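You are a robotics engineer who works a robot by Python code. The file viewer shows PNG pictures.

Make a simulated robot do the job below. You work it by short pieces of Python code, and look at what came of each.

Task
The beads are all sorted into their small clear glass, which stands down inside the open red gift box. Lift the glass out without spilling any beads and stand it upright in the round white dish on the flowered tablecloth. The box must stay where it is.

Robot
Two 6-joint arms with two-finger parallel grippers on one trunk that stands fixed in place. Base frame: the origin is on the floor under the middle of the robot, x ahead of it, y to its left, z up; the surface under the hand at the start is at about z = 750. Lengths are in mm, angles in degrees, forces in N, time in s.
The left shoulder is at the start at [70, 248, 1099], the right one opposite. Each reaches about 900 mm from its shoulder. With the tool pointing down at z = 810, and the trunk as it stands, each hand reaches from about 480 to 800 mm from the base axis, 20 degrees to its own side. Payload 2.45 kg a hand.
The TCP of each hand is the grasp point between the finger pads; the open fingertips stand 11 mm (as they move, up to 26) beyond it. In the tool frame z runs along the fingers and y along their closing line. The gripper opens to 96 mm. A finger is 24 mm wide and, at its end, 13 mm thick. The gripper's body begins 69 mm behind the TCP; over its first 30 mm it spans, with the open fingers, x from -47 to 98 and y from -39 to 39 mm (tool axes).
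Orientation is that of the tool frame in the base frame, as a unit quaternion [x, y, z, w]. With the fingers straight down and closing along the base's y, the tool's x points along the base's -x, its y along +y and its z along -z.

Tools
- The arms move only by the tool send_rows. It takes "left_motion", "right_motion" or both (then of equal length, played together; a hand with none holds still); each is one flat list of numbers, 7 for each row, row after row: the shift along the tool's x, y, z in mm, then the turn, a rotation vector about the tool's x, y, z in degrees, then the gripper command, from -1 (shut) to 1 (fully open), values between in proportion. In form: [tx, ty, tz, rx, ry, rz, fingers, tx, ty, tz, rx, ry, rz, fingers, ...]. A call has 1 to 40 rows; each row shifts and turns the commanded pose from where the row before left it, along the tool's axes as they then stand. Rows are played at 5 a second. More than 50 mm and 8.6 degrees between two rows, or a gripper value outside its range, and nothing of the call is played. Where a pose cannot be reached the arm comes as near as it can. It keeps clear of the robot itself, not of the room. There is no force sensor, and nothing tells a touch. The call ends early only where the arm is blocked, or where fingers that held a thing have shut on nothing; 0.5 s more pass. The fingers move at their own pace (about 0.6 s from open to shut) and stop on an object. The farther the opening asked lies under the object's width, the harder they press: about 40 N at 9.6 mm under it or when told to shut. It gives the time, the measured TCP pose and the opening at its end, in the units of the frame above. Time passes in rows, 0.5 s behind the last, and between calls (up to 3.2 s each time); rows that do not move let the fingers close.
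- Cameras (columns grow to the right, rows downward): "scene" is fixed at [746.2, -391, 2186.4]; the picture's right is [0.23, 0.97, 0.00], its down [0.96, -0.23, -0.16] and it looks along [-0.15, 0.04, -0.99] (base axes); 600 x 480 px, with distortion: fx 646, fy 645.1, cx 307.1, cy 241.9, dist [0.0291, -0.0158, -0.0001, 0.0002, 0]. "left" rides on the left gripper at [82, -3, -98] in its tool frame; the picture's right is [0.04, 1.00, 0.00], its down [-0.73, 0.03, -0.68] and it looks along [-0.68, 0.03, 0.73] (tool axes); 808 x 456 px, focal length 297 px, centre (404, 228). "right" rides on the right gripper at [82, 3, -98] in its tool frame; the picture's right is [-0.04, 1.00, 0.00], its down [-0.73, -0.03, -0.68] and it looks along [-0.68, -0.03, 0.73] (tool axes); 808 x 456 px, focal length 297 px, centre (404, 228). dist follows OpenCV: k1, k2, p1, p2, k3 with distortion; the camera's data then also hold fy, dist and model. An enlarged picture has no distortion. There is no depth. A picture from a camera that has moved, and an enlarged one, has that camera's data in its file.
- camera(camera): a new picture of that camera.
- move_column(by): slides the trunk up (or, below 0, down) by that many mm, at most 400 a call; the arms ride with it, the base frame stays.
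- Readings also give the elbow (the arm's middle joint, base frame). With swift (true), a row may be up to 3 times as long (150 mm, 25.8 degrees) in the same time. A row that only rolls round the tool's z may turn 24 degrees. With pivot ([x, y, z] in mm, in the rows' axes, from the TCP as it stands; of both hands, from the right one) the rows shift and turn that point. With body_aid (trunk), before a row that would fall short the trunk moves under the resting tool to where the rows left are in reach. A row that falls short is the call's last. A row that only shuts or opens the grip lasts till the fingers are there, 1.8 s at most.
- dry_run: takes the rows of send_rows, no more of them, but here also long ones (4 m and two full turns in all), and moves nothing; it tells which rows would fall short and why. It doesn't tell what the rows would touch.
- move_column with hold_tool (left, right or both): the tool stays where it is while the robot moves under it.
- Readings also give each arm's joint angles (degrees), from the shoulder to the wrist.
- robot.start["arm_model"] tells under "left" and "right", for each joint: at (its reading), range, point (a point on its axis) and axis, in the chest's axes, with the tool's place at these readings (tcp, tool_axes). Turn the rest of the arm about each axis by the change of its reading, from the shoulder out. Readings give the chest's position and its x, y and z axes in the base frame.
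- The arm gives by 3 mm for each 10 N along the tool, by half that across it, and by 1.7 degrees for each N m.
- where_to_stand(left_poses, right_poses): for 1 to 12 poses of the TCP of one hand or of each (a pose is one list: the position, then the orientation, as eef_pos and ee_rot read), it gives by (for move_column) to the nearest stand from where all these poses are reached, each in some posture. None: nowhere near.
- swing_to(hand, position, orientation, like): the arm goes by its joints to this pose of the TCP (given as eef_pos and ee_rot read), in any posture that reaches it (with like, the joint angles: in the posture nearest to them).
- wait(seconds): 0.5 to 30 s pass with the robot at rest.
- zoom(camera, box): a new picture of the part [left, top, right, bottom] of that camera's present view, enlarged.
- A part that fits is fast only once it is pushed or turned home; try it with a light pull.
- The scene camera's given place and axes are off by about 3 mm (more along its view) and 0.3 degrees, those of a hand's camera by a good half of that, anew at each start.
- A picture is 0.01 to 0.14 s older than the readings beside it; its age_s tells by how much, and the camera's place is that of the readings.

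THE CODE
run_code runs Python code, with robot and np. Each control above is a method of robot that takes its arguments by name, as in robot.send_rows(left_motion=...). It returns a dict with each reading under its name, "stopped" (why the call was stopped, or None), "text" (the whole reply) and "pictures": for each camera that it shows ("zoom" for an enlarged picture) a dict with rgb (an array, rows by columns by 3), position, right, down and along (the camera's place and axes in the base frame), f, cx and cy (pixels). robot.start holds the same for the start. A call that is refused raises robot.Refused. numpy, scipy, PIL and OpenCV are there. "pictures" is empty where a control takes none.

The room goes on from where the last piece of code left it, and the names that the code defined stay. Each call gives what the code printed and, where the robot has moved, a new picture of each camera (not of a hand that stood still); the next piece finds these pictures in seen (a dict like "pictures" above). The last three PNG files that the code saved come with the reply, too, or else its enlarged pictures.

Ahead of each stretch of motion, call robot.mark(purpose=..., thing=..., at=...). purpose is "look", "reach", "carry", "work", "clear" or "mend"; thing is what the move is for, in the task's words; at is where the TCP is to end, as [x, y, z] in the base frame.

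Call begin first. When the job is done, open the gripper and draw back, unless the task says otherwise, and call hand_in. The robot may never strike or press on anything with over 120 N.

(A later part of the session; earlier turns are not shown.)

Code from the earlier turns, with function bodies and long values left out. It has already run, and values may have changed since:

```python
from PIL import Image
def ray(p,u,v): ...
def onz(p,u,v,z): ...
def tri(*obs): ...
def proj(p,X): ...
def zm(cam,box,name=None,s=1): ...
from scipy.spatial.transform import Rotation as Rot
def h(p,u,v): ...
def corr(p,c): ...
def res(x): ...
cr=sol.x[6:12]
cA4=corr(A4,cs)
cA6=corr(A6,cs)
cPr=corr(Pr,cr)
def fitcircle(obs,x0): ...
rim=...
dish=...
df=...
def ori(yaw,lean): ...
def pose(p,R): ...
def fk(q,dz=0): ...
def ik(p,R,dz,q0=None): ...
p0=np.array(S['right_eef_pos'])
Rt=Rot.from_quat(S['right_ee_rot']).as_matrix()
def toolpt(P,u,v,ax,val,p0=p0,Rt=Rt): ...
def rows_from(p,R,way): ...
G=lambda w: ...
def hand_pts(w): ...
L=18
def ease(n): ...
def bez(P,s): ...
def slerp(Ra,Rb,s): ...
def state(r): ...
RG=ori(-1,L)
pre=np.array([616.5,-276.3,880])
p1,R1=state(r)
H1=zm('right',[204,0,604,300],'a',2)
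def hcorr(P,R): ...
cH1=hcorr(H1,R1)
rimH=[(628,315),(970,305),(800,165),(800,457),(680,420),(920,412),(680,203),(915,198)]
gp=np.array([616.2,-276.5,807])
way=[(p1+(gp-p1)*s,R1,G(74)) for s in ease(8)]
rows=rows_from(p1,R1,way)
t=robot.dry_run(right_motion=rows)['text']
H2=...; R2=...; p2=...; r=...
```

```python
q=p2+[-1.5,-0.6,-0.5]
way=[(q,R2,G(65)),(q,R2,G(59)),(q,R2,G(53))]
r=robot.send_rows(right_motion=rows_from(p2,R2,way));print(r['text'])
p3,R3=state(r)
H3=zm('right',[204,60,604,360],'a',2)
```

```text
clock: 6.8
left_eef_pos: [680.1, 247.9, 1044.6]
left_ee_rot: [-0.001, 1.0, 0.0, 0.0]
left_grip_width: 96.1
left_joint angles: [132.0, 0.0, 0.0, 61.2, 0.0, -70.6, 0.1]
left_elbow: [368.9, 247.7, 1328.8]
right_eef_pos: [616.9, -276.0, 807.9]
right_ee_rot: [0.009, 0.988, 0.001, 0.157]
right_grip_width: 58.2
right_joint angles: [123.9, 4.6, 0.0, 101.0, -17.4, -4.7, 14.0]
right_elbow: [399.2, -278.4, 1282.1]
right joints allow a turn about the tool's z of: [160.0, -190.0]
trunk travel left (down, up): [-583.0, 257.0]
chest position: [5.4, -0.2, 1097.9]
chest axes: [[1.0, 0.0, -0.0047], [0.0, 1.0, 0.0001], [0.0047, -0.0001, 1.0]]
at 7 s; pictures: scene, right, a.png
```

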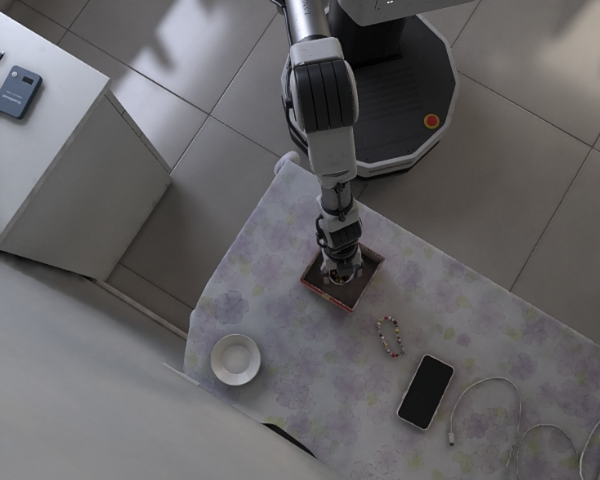

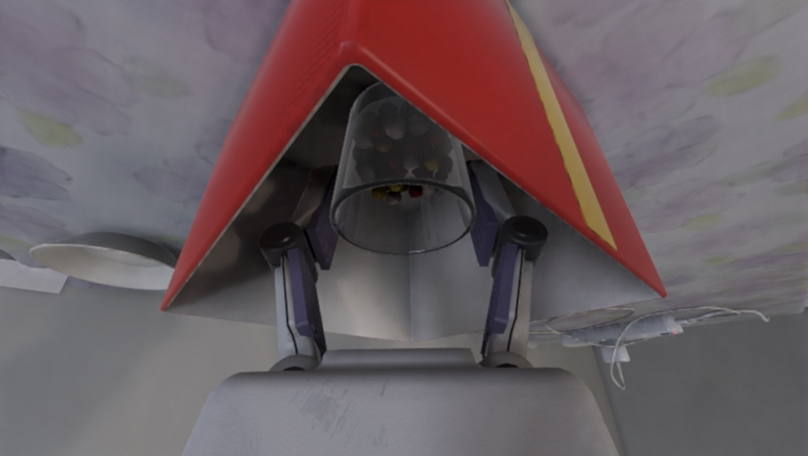

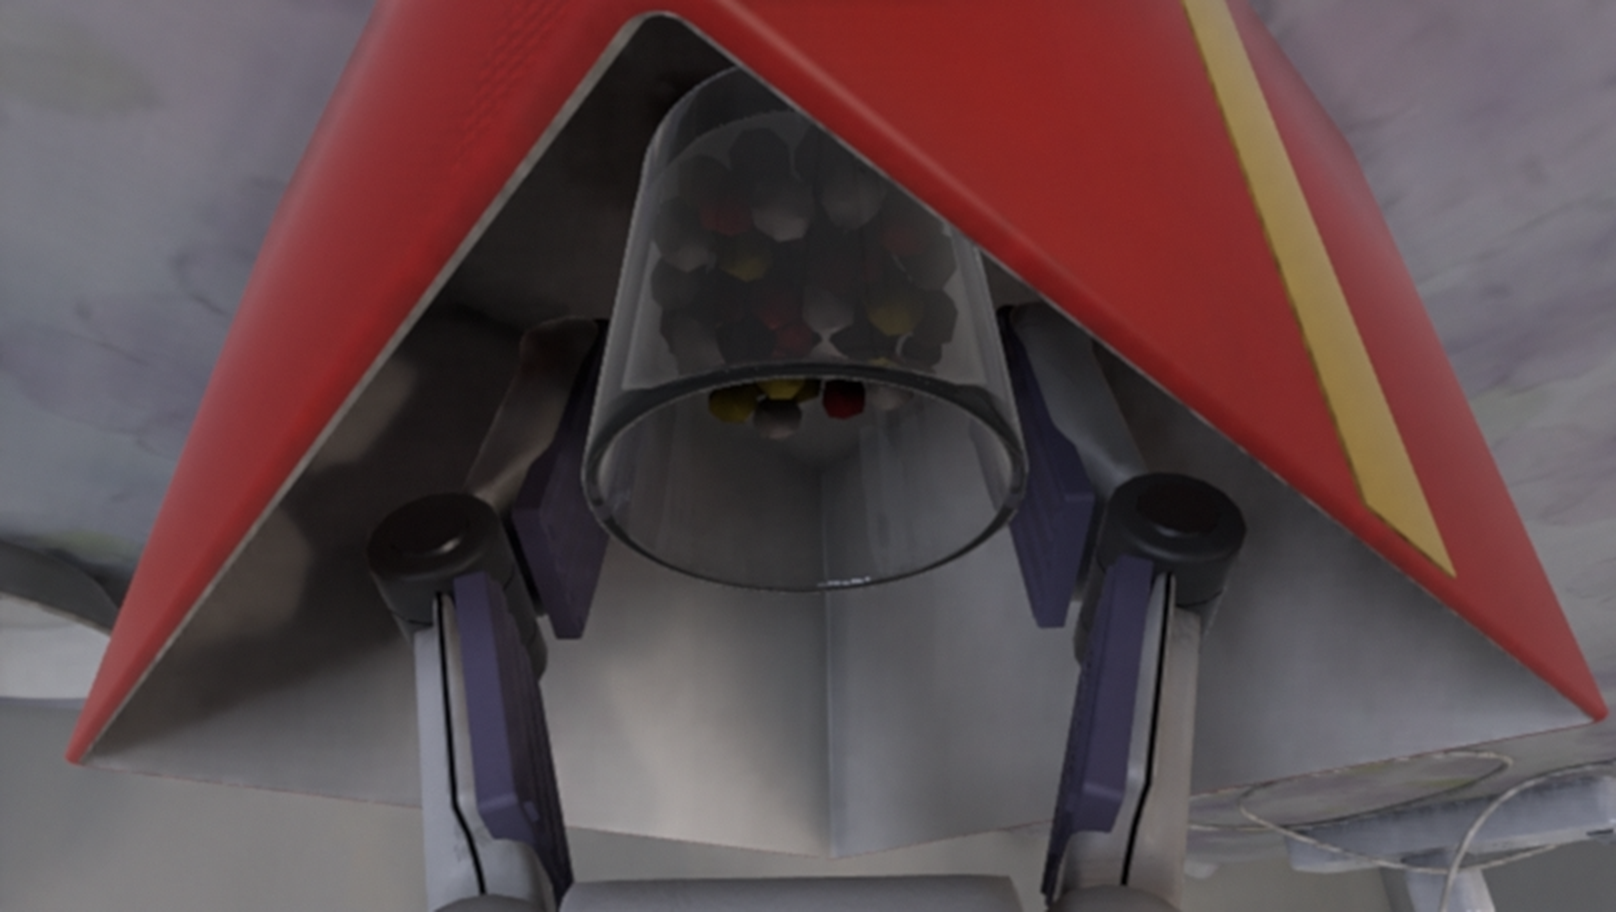

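```python
gl_tool=R3.T@(np.array([615.5,-276.2,752])-p3)   # glass base centre in tool
RD=Rot.from_euler('z',-22,degrees=True).as_matrix()@R3
DC=np.array([747.4,-541.5,757.5])
place=DC-RD@gl_tool; over=place+[0,0,24]
u=np.r_[(over-p3)[:2],0];D=np.linalg.norm(u);u/=D
def P(d,z): return np.r_[(p3+u*d)[:2],z]
ss=np.linspace(0,1,60)
path=[P(0,p3[2]+(895-p3[2])*s) for s in ss]+[bez([P(0,895),P(0,936),P(55,936)],s) for s in ss[1:]]+[bez([P(55,936),P(200,936),P(D,925),over],s) for s in ss[1:]]
path=np.array(path);seg=np.linalg.norm(np.diff(path,axis=0),axis=1);arc=np.r_[0,np.cumsum(seg)]
v=np.minimum.reduce([np.sqrt(2*110*(arc+.3)),np.sqrt(2*80*(arc[-1]-arc+.3)),np.interp(arc,[0,130,220],[85,85,130])])
T=np.r_[0,np.cumsum(seg/((v[1:]+v[:-1])/2))];n=int(np.ceil(T[-1]/.2));print(n,place)
way=[]
for t in np.linspace(0,T[-1],n+1)[1:]:
    q=np.array([np.interp(t,T,path[:,i]) for i in range(3)]);f=((q-p3)@u)/D
    way.append((q,Rot.from_euler('z',-22*f,degrees=True).as_matrix()@R3,G(53)))
rows=rows_from(p3,R3,way)
t=robot.dry_run(right_motion=rows_from(p3,R3,way+[(place+[2,-1,-4],RD,G(53))]))['text'];print(t)
if t.startswith('every'):
    robot.mark(purpose='carry',thing='small clear glass of beads to the round white dish',at=[float(a) for a in place])
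    r=robot.send_rows(right_motion=rows);print(r['text'])
    p4,R4=state(r);print(p4-over,np.degrees(Rot.from_matrix(R4@RD.T).as_rotvec()))
    H4=zm('right',[204,30,604,330],'a',2);A9=zm('scene',[185,315,285,405],'b',2)
```

```text
27 [ 748.77297872 -541.83901246  813.4       ]
every row is in reach
clock: 13.4
left_eef_pos: [679.5, 247.1, 1044.3]
left_ee_rot: [-0.001, 1.0, 0.0, 0.0]
left_grip_width: 96.1
left_joint angles: [132.1, 0.0, 0.0, 61.3, 0.0, -70.5, 0.1]
left_elbow: [367.8, 246.5, 1327.4]
right_eef_pos: [746.7, -542.4, 840.0]
right_ee_rot: [0.197, 0.968, -0.03, 0.154]
right_grip_width: 58.2
right_joint angles: [103.0, 24.7, 0.0, 37.3, -6.4, -46.2, 1.7]
right_elbow: [411.9, -405.5, 1142.8]
right joints allow a turn about the tool's z of: [170.0, -170.0]
trunk travel left (down, up): [-583.0, 257.0]
chest position: [5.3, -0.5, 1098.6]
chest axes: [[1.0, 0.0, -0.0051], [0.0, 1.0, 0.0011], [0.0051, -0.0011, 1.0]]
[-2.07297872 -0.56098754  2.6       ] [-0.11336003  0.05598277  0.01717085]
at 13 s; pictures: scene, right, a.png, b.png
```

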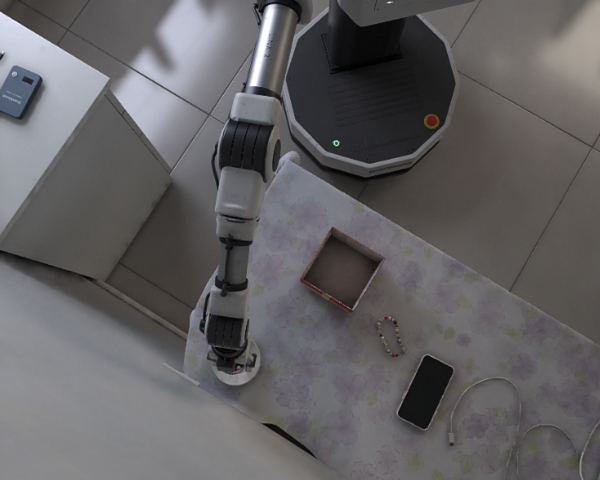

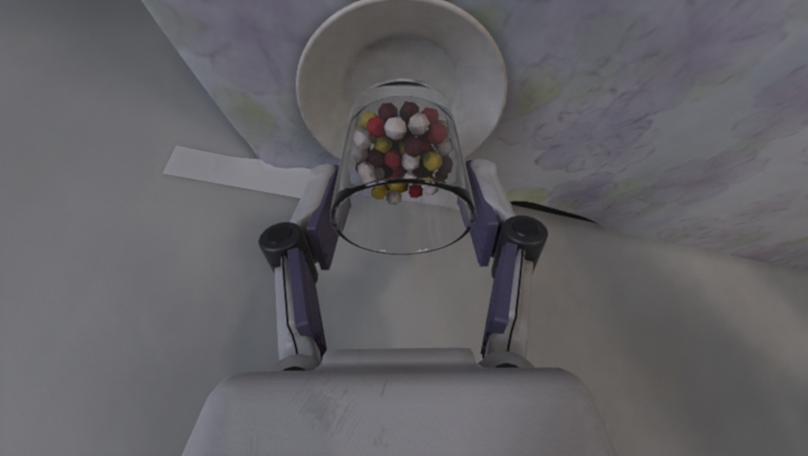

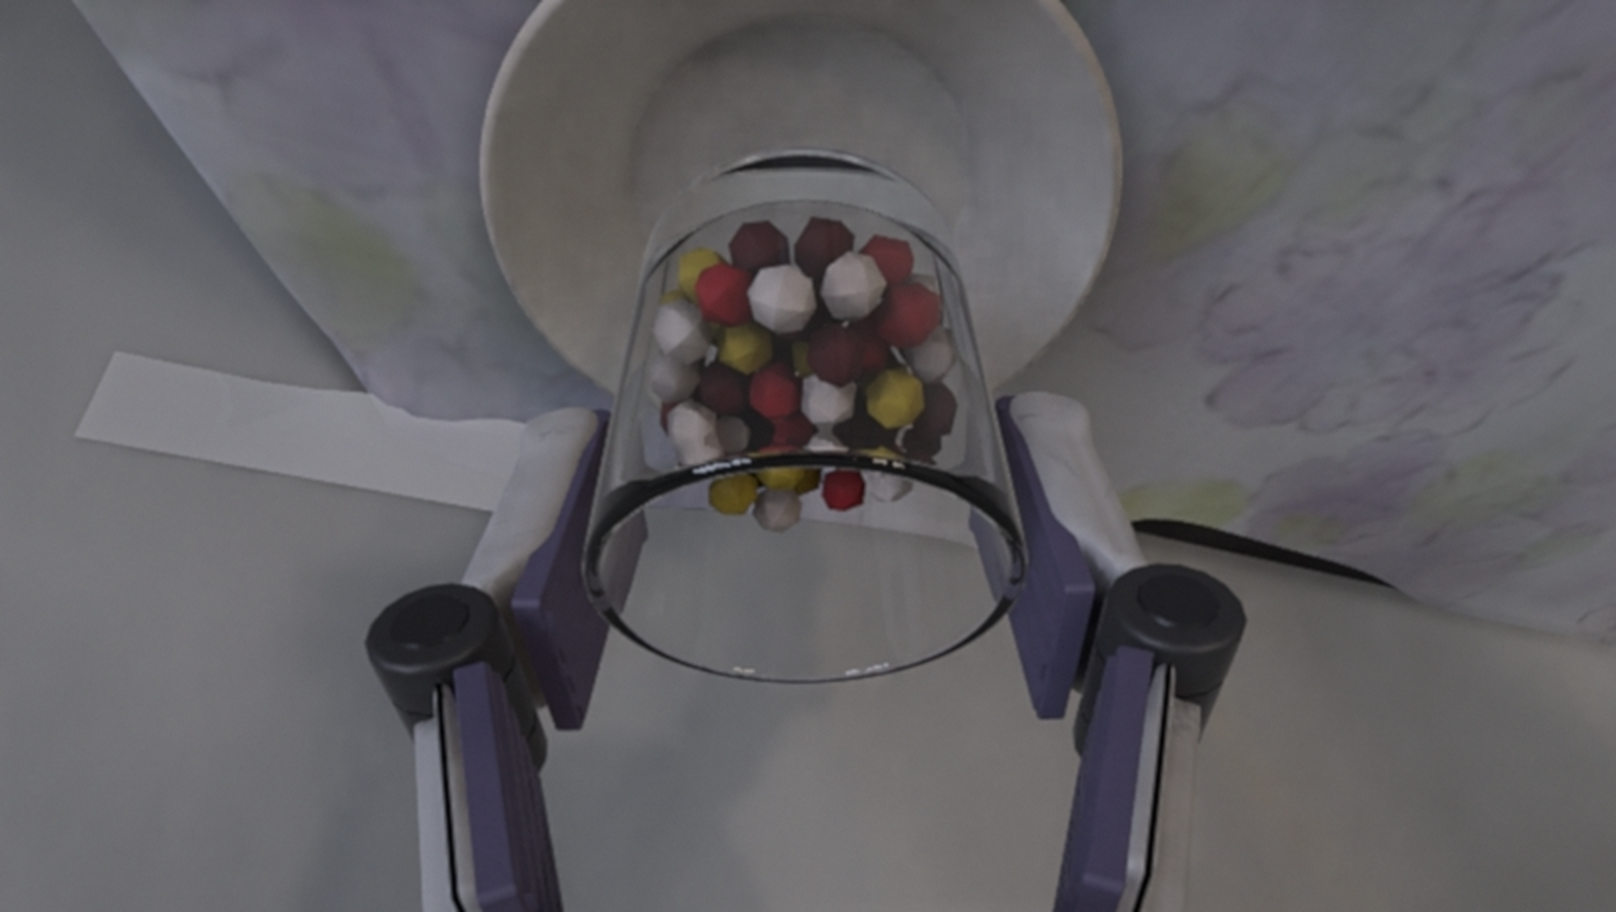

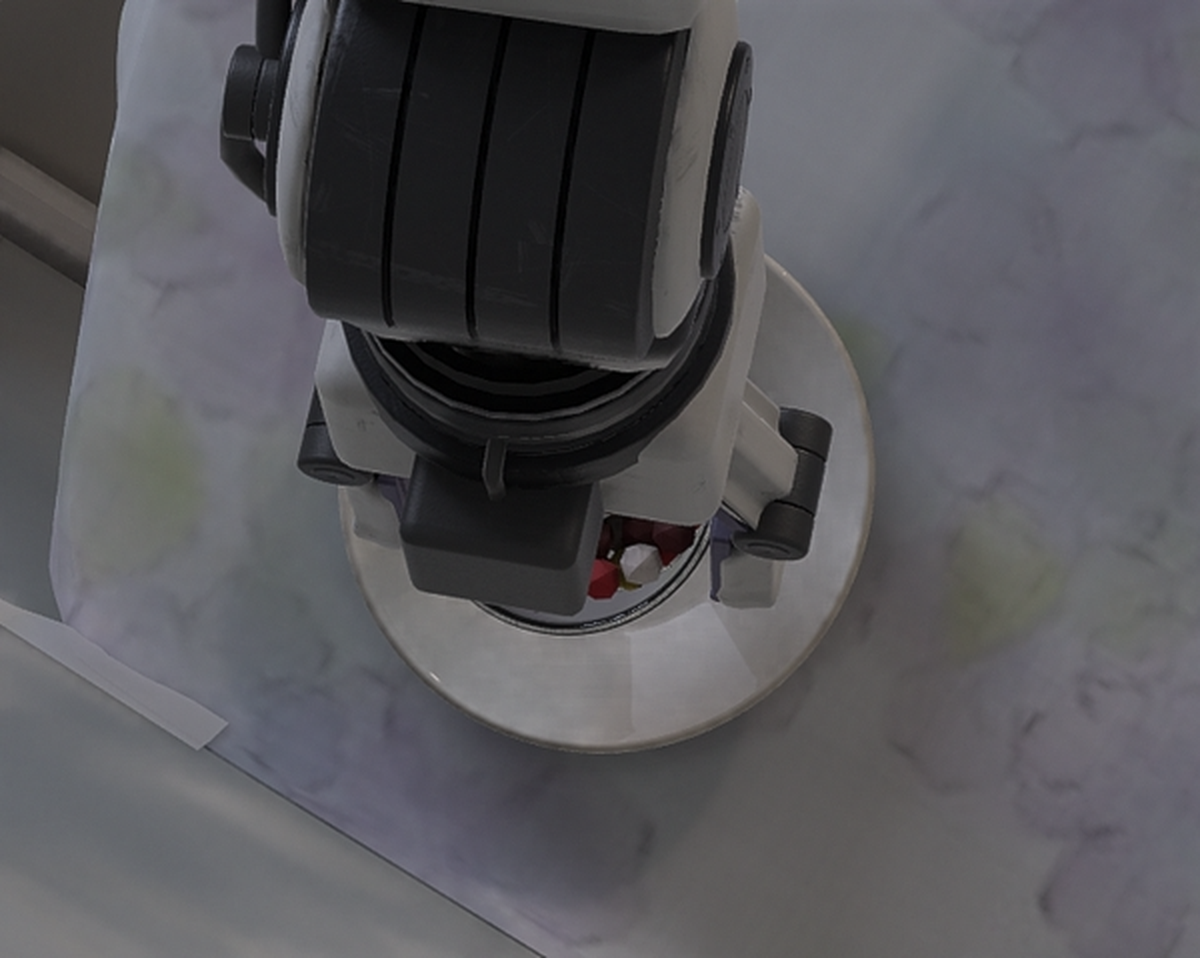

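```python
cH4=hcorr(H4,R4);cH3=hcorr(H3,R3);cH2=hcorr(H2,R2)
dr=[(480,170),(1122,165),(541,0),(1063,0),(520,305),(600,386),(1080,305),(1010,380)]
print(fitcircle(dish+[h(cH4,*q) for q in dr],[747,-541,775,55]))
dfl=[(628,170),(660,85),(720,35),(800,17),(880,33),(935,75),(972,150)]
print(fitcircle(df+[h(cH4,*q) for q in dfl],[747,-541,757,31]))
# glass base: carry this view back to the grasp pose (glass is rigid in the hand)
def back(P,pa,Ra,pb,Rb):
    q=dict(P);Dm=Rb@Ra.T;q['position']=pb+Dm@(P['position']-pa)
    for a in('right','down','along'): q[a]=Dm@P[a]
    return q
bH4=back(cH4,p4,R4,p3,R3)
print('rim',fitcircle(rim+[h(bH4,*q) for q in[(582,570),(1029,560),(805,449),(800,683),(650,655),(960,648)]],[615,-276,812,30]))
base=[h(cA6,*q) for q in[(530,831),(400,797),(310,712),(640,817)]]+[h(cH1,*q) for q in[(795,1),(720,28),(870,28)]]+[h(bH4,*q) for q in[(800,148),(730,162),(870,162),(685,192),(915,192)]]
for z in(750,752,754,756,758): print(z,[round(float(np.linalg.norm(onz(*o,z)[:2]-[615.6,-276.4])),1) for o in base])
im=zm('right',[320,15,490,125])['rgb'].astype(float);lo,hi=np.percentile(im,[8,99])
Image.fromarray(np.clip((im-lo)/(hi-lo)*255,0,255).astype(np.uint8)).resize((1616,912)).save('a.png')
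zm('scene',[290,220,400,320],'b',2);
```

```text
(array([ 747.3, -542.4,  773. ,   54.7]), array([-1. ,  0.5,  0.3,  0. ,  0.4,  0.1, -1.2,  0.4, -0.8, -0.6,  0.3,
        1. , -0.3,  0.2,  0.7,  1.5, -0.8,  0.6, -0.6,  1.2,  0.5,  0.2,
       -0.4, -1.1, -1.1]))
(array([ 746.9, -542.1,  757.3,   31.2]), array([-0.8, -0.2,  0.1, -0.2, -0.4,  0.2, -1.3, -1.1, -0.2,  0.4,  0.3,
       -0.2,  0.4,  1.3,  0.7,  0.7,  0.4,  0.2, -0.2, -0.2]))
rim (array([ 615.4, -276.4,  811.4,   30.1]), array([-0.5, -0.1, -0.2, -0.3, -0.4,  0.2, -0.2, -0.4, -0.1, -0.2,  0. ,
        0.1, -0.1,  0. ,  0.5,  0.1, -0.2,  0.1,  0.1,  1.1,  0.2,  0.7,
       -0.2]))
750 [25.8, 25.8, 25.4, 26.5, 24.4, 25.2, 23.9, 24.9, 25.1, 24.9, 25.2, 24.8]
752 [26.0, 26.0, 25.6, 26.6, 25.2, 25.8, 24.6, 26.3, 26.3, 26.1, 26.1, 25.7]
754 [26.2, 26.2, 25.8, 26.7, 26.1, 26.5, 25.3, 27.6, 27.5, 27.3, 27.0, 26.6]
756 [26.4, 26.4, 26.0, 26.9, 27.0, 27.2, 26.0, 29.0, 28.7, 28.5, 28.0, 27.6]
758 [26.6, 26.6, 26.1, 27.0, 27.8, 27.9, 26.7, 30.3, 30.0, 29.7, 29.0, 28.6]
at 13 s; pictures: a.png, b.png
```

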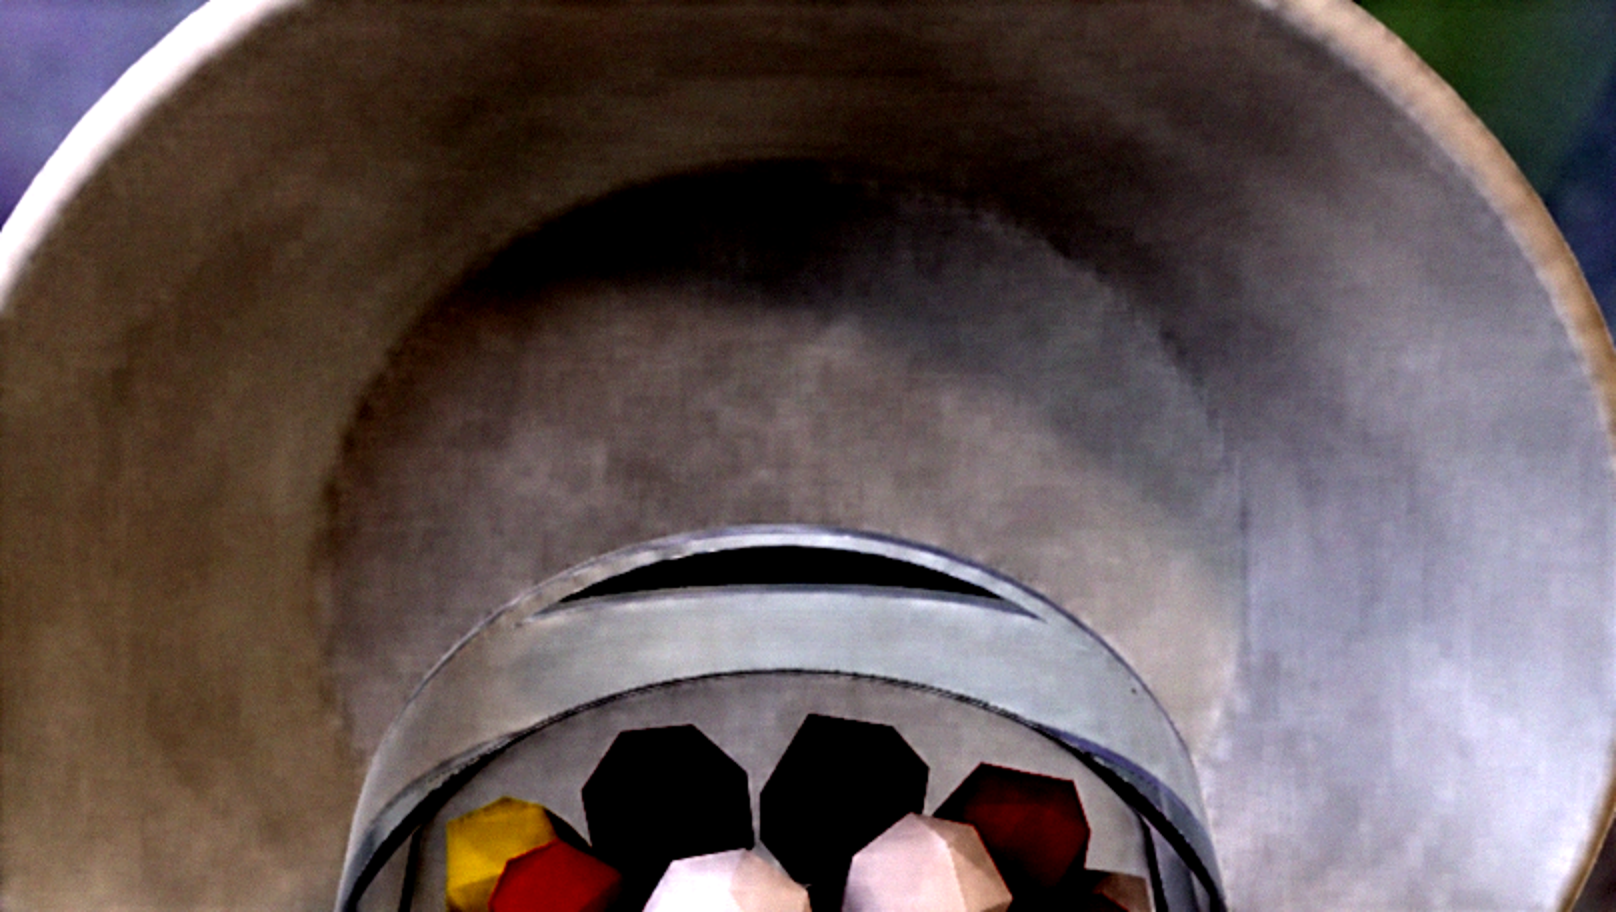

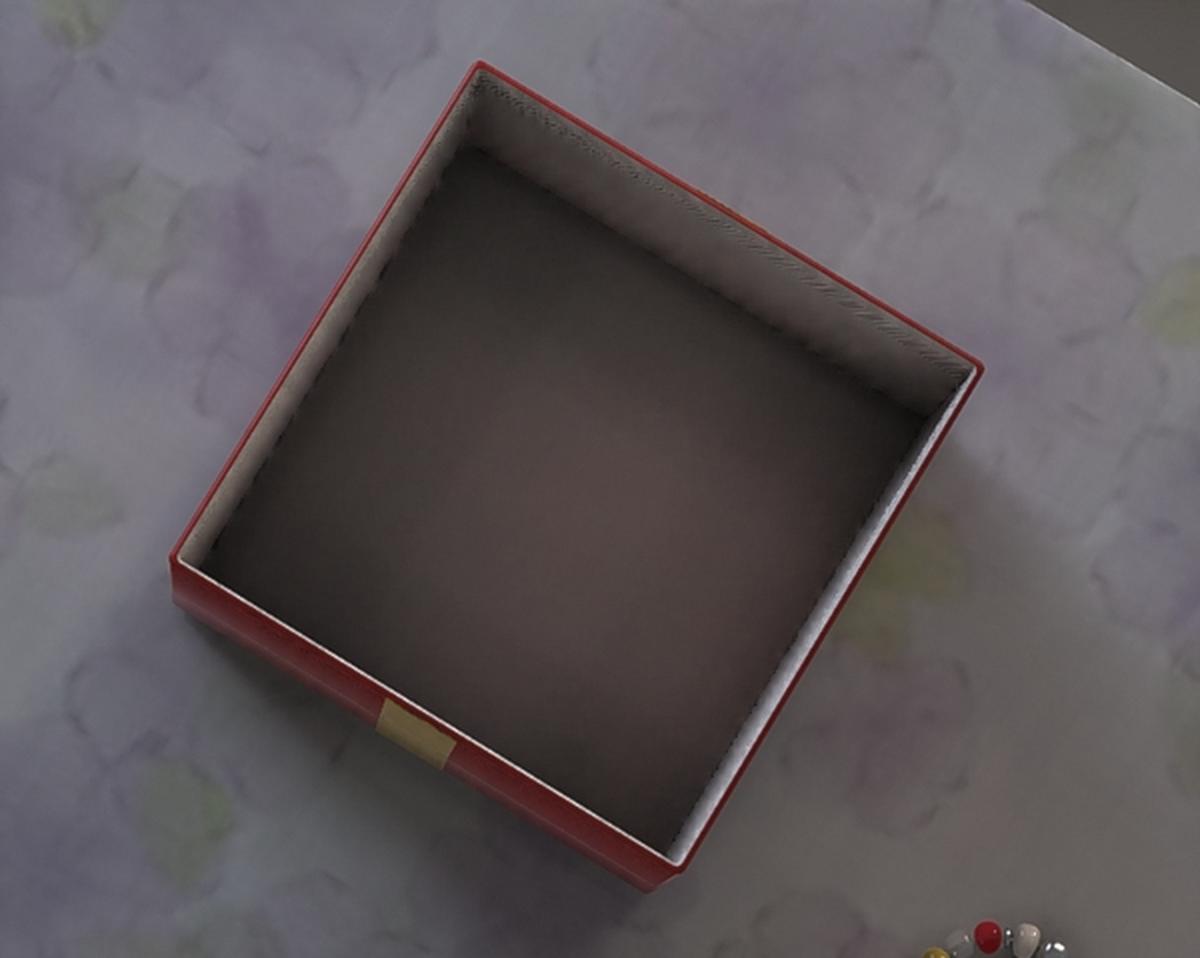

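```python
tgt=np.array([746.8,-542.5,755.3])-R4@gl_tool;print(tgt-p4)
tt=np.arange(1,8)/7;ee=1-(1-tt)**3*(1+3*tt)
way=[(p4+(tgt-p4)*s,R4,G(53)) for s in ee]
r=robot.send_rows(right_motion=rows_from(p4,R4,way));print(r['text'])
p5,R5=state(r);print(p5-tgt,np.degrees(Rot.from_matrix(R5@RD.T).as_rotvec()))
H5=zm('right',[204,30,604,330],'a',2);A10=zm('scene',[185,315,285,405],'b',2)
```

```text
[  1.52768228  -0.32799508 -28.80080733]
clock: 15.0
left_eef_pos: [679.1, 247.6, 1044.5]
left_ee_rot: [-0.001, 1.0, 0.0, 0.0]
left_grip_width: 96.1
left_joint angles: [132.1, 0.0, 0.0, 61.3, 0.0, -70.5, 0.1]
left_elbow: [371.7, 248.4, 1325.7]
right_eef_pos: [750.0, -541.6, 810.9]
right_ee_rot: [0.197, 0.968, -0.031, 0.155]
right_grip_width: 58.2
right_joint angles: [98.2, 24.2, 0.0, 32.8, -3.8, -46.2, 0.6]
right_elbow: [413.5, -400.7, 1116.8]
right joints allow a turn about the tool's z of: [170.0, -170.0]
trunk travel left (down, up): [-583.0, 257.0]
chest position: [4.8, 0.0, 1098.8]
chest axes: [[1.0, 0.0001, -0.0046], [-0.0001, 1.0, 0.0007], [0.0046, -0.0007, 1.0]]
[ 1.77231772  1.12799508 -0.29919267] [-0.24678088 -0.03227735  0.00281797]
at 15 s; pictures: scene, right, a.png, b.png
```

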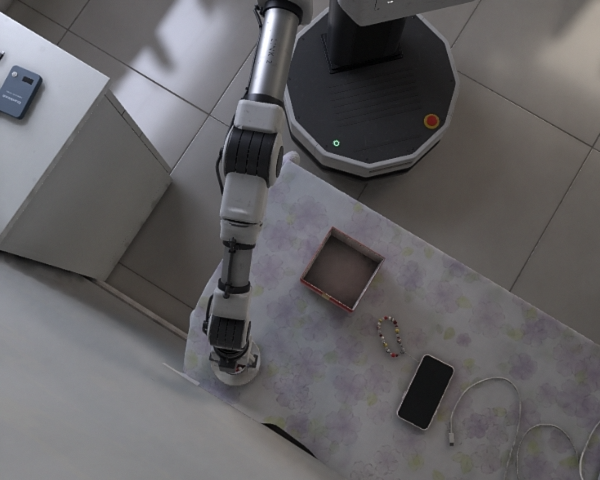

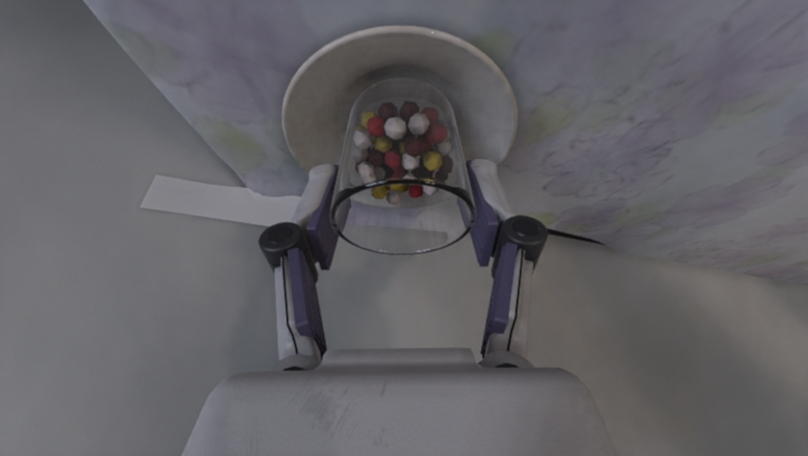

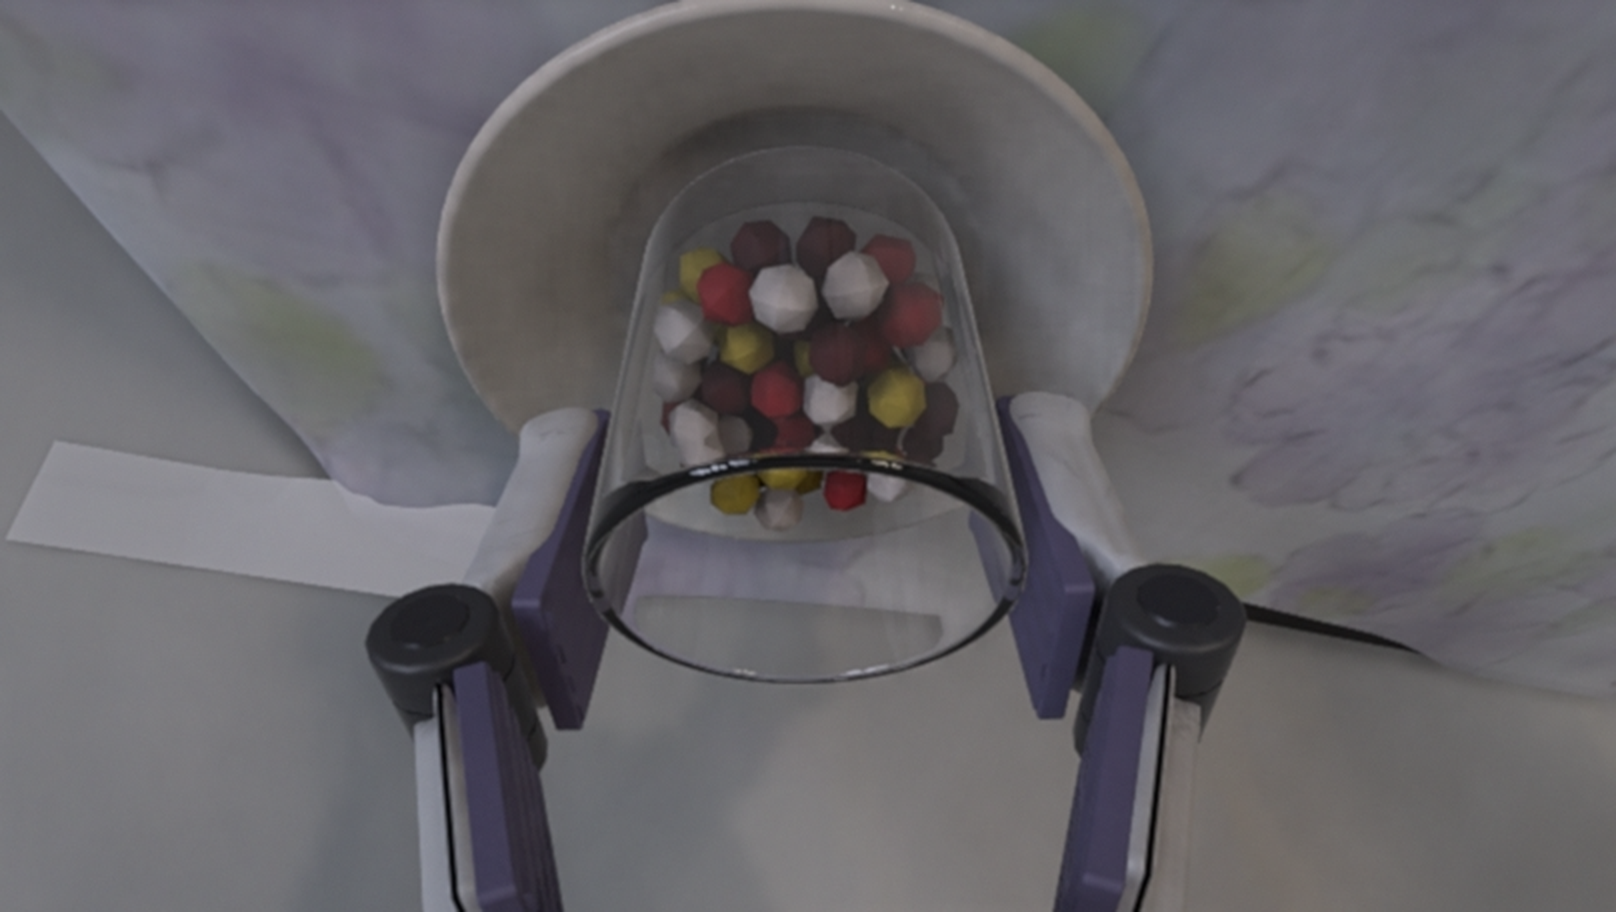

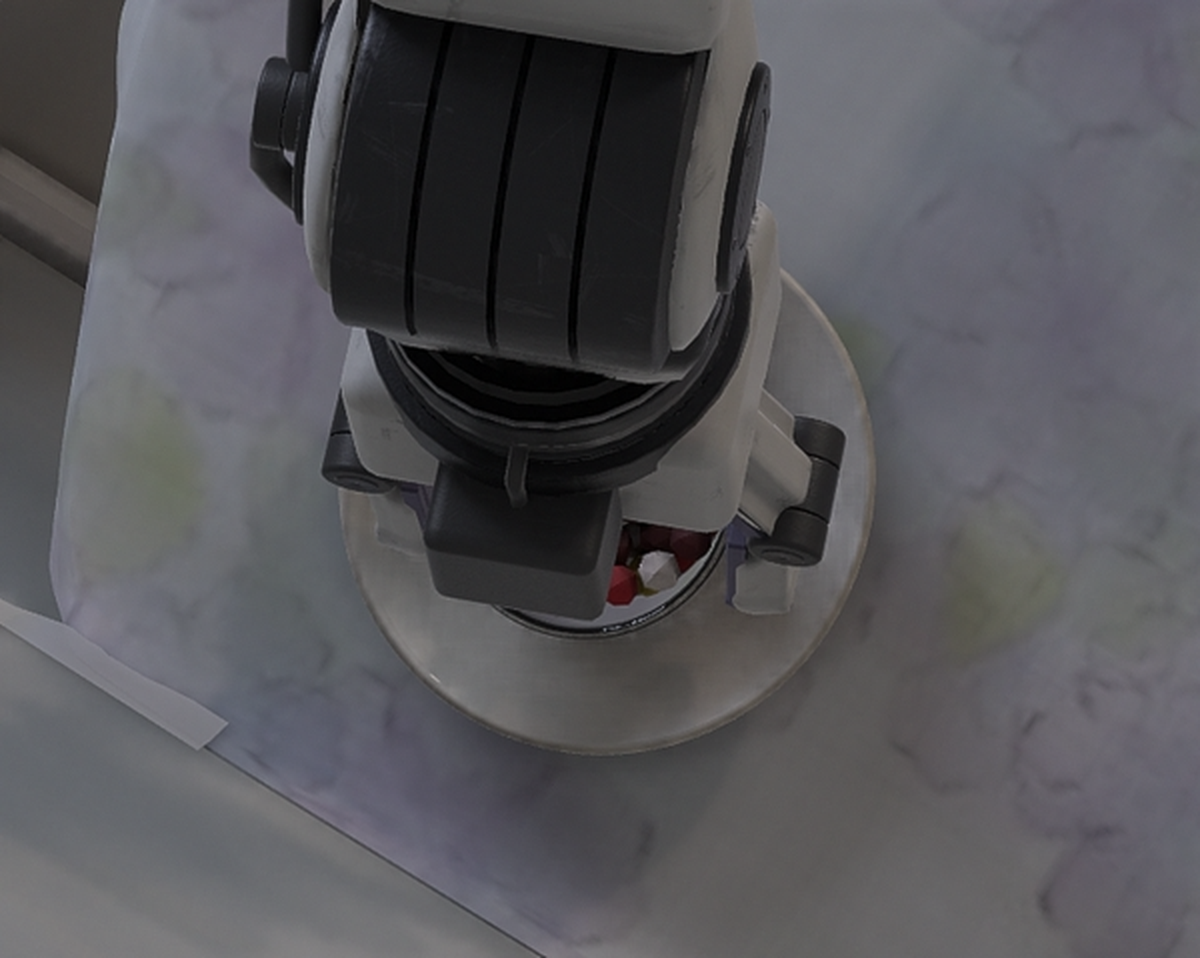

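```python
end=p5-R5[:,2]*110+[0,0,10]
way=[(p5,R5,G(62)),(p5,R5,G(74)),(p5,R5,G(86))]+[(p5+(end-p5)*s,R5,1.0) for s in ease(8)]
rows=rows_from(p5,R5,way)
t=robot.dry_run(right_motion=rows)['text'];print(t)
if t.startswith('every'):
    robot.mark(purpose='clear',thing='small clear glass of beads',at=[float(a) for a in end])
    r=robot.send_rows(right_motion=rows);print(r['text'])
    p6,R6=state(r)
    H6=zm('right',[254,0,554,170],'a',2);A11=zm('scene',[185,315,285,405],'b',2)
```

```text
every row is in reach
clock: 19.3
left_eef_pos: [679.5, 247.1, 1044.4]
left_ee_rot: [-0.001, 1.0, 0.0, 0.0]
left_grip_width: 96.1
left_joint angles: [132.0, 0.0, 0.0, 61.2, 0.0, -70.5, 0.1]
left_elbow: [371.7, 248.4, 1325.7]
right_eef_pos: [717.4, -530.4, 923.1]
right_ee_rot: [0.197, 0.967, -0.029, 0.157]
right_grip_width: 96.1
right_joint angles: [120.3, 26.5, 0.0, 56.0, -17.3, -44.0, 8.2]
right_elbow: [375.4, -416.2, 1243.2]
right joints allow a turn about the tool's z of: [160.0, -180.0]
trunk travel left (down, up): [-583.0, 257.0]
chest position: [5.0, -0.4, 1098.7]
chest axes: [[1.0, 0.0, -0.0049], [0.0, 1.0, 0.001], [0.0049, -0.001, 1.0]]
at 19 s; pictures: scene, right, a.png, b.png
```

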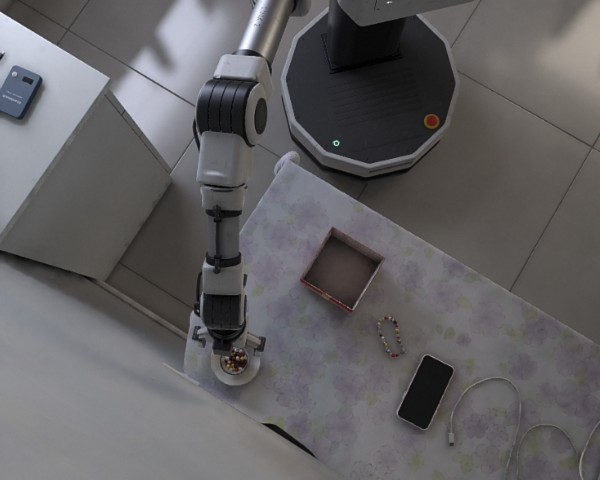

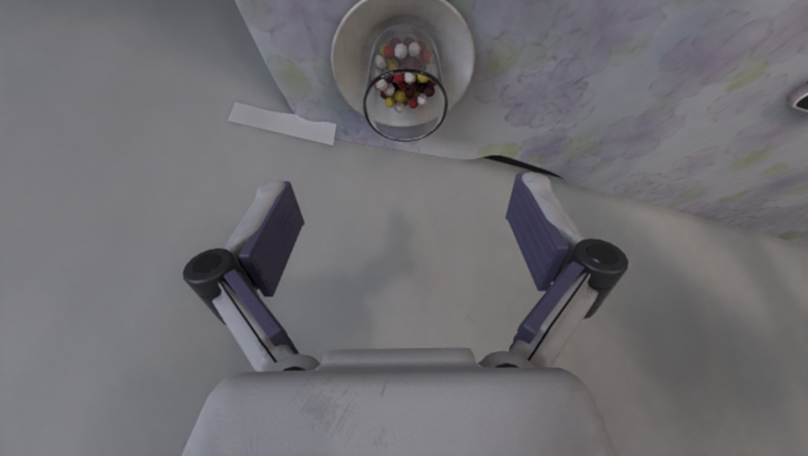

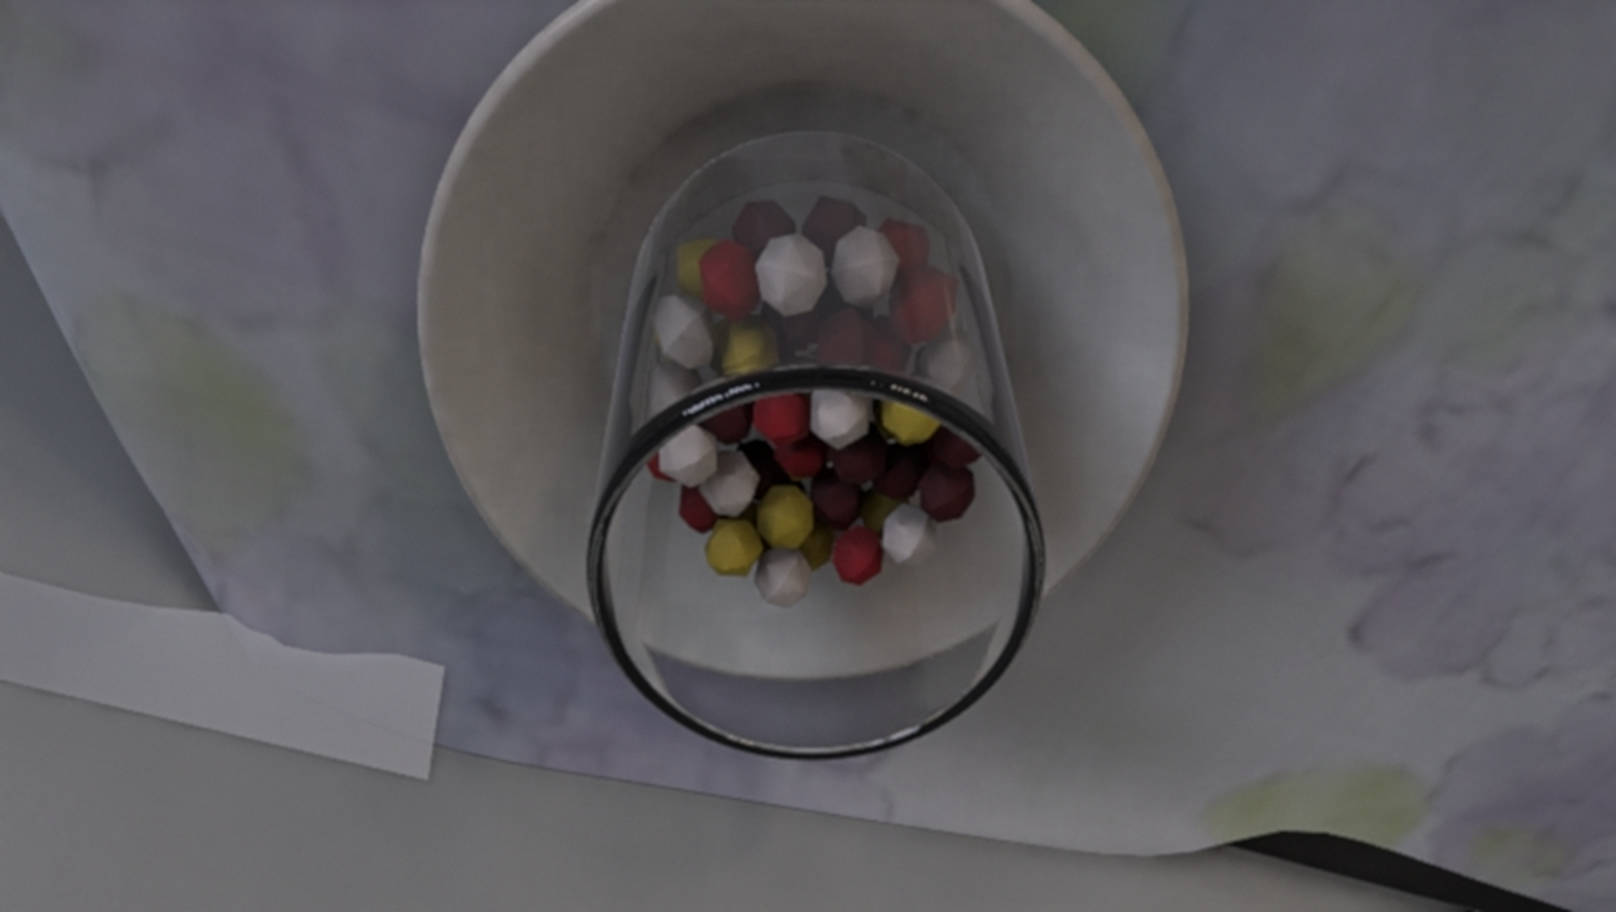

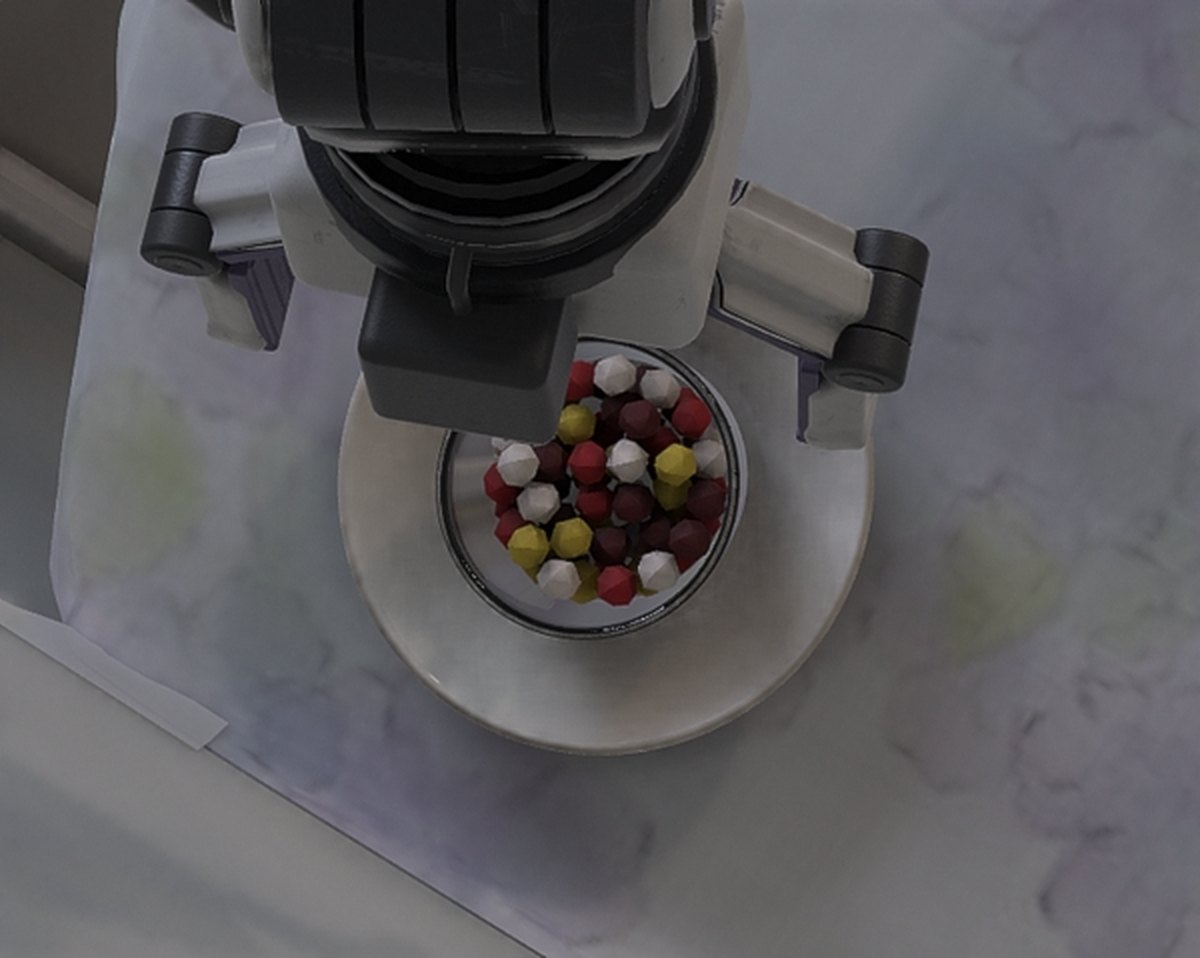

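Request:
hand_in()

```text
Handed in.
```

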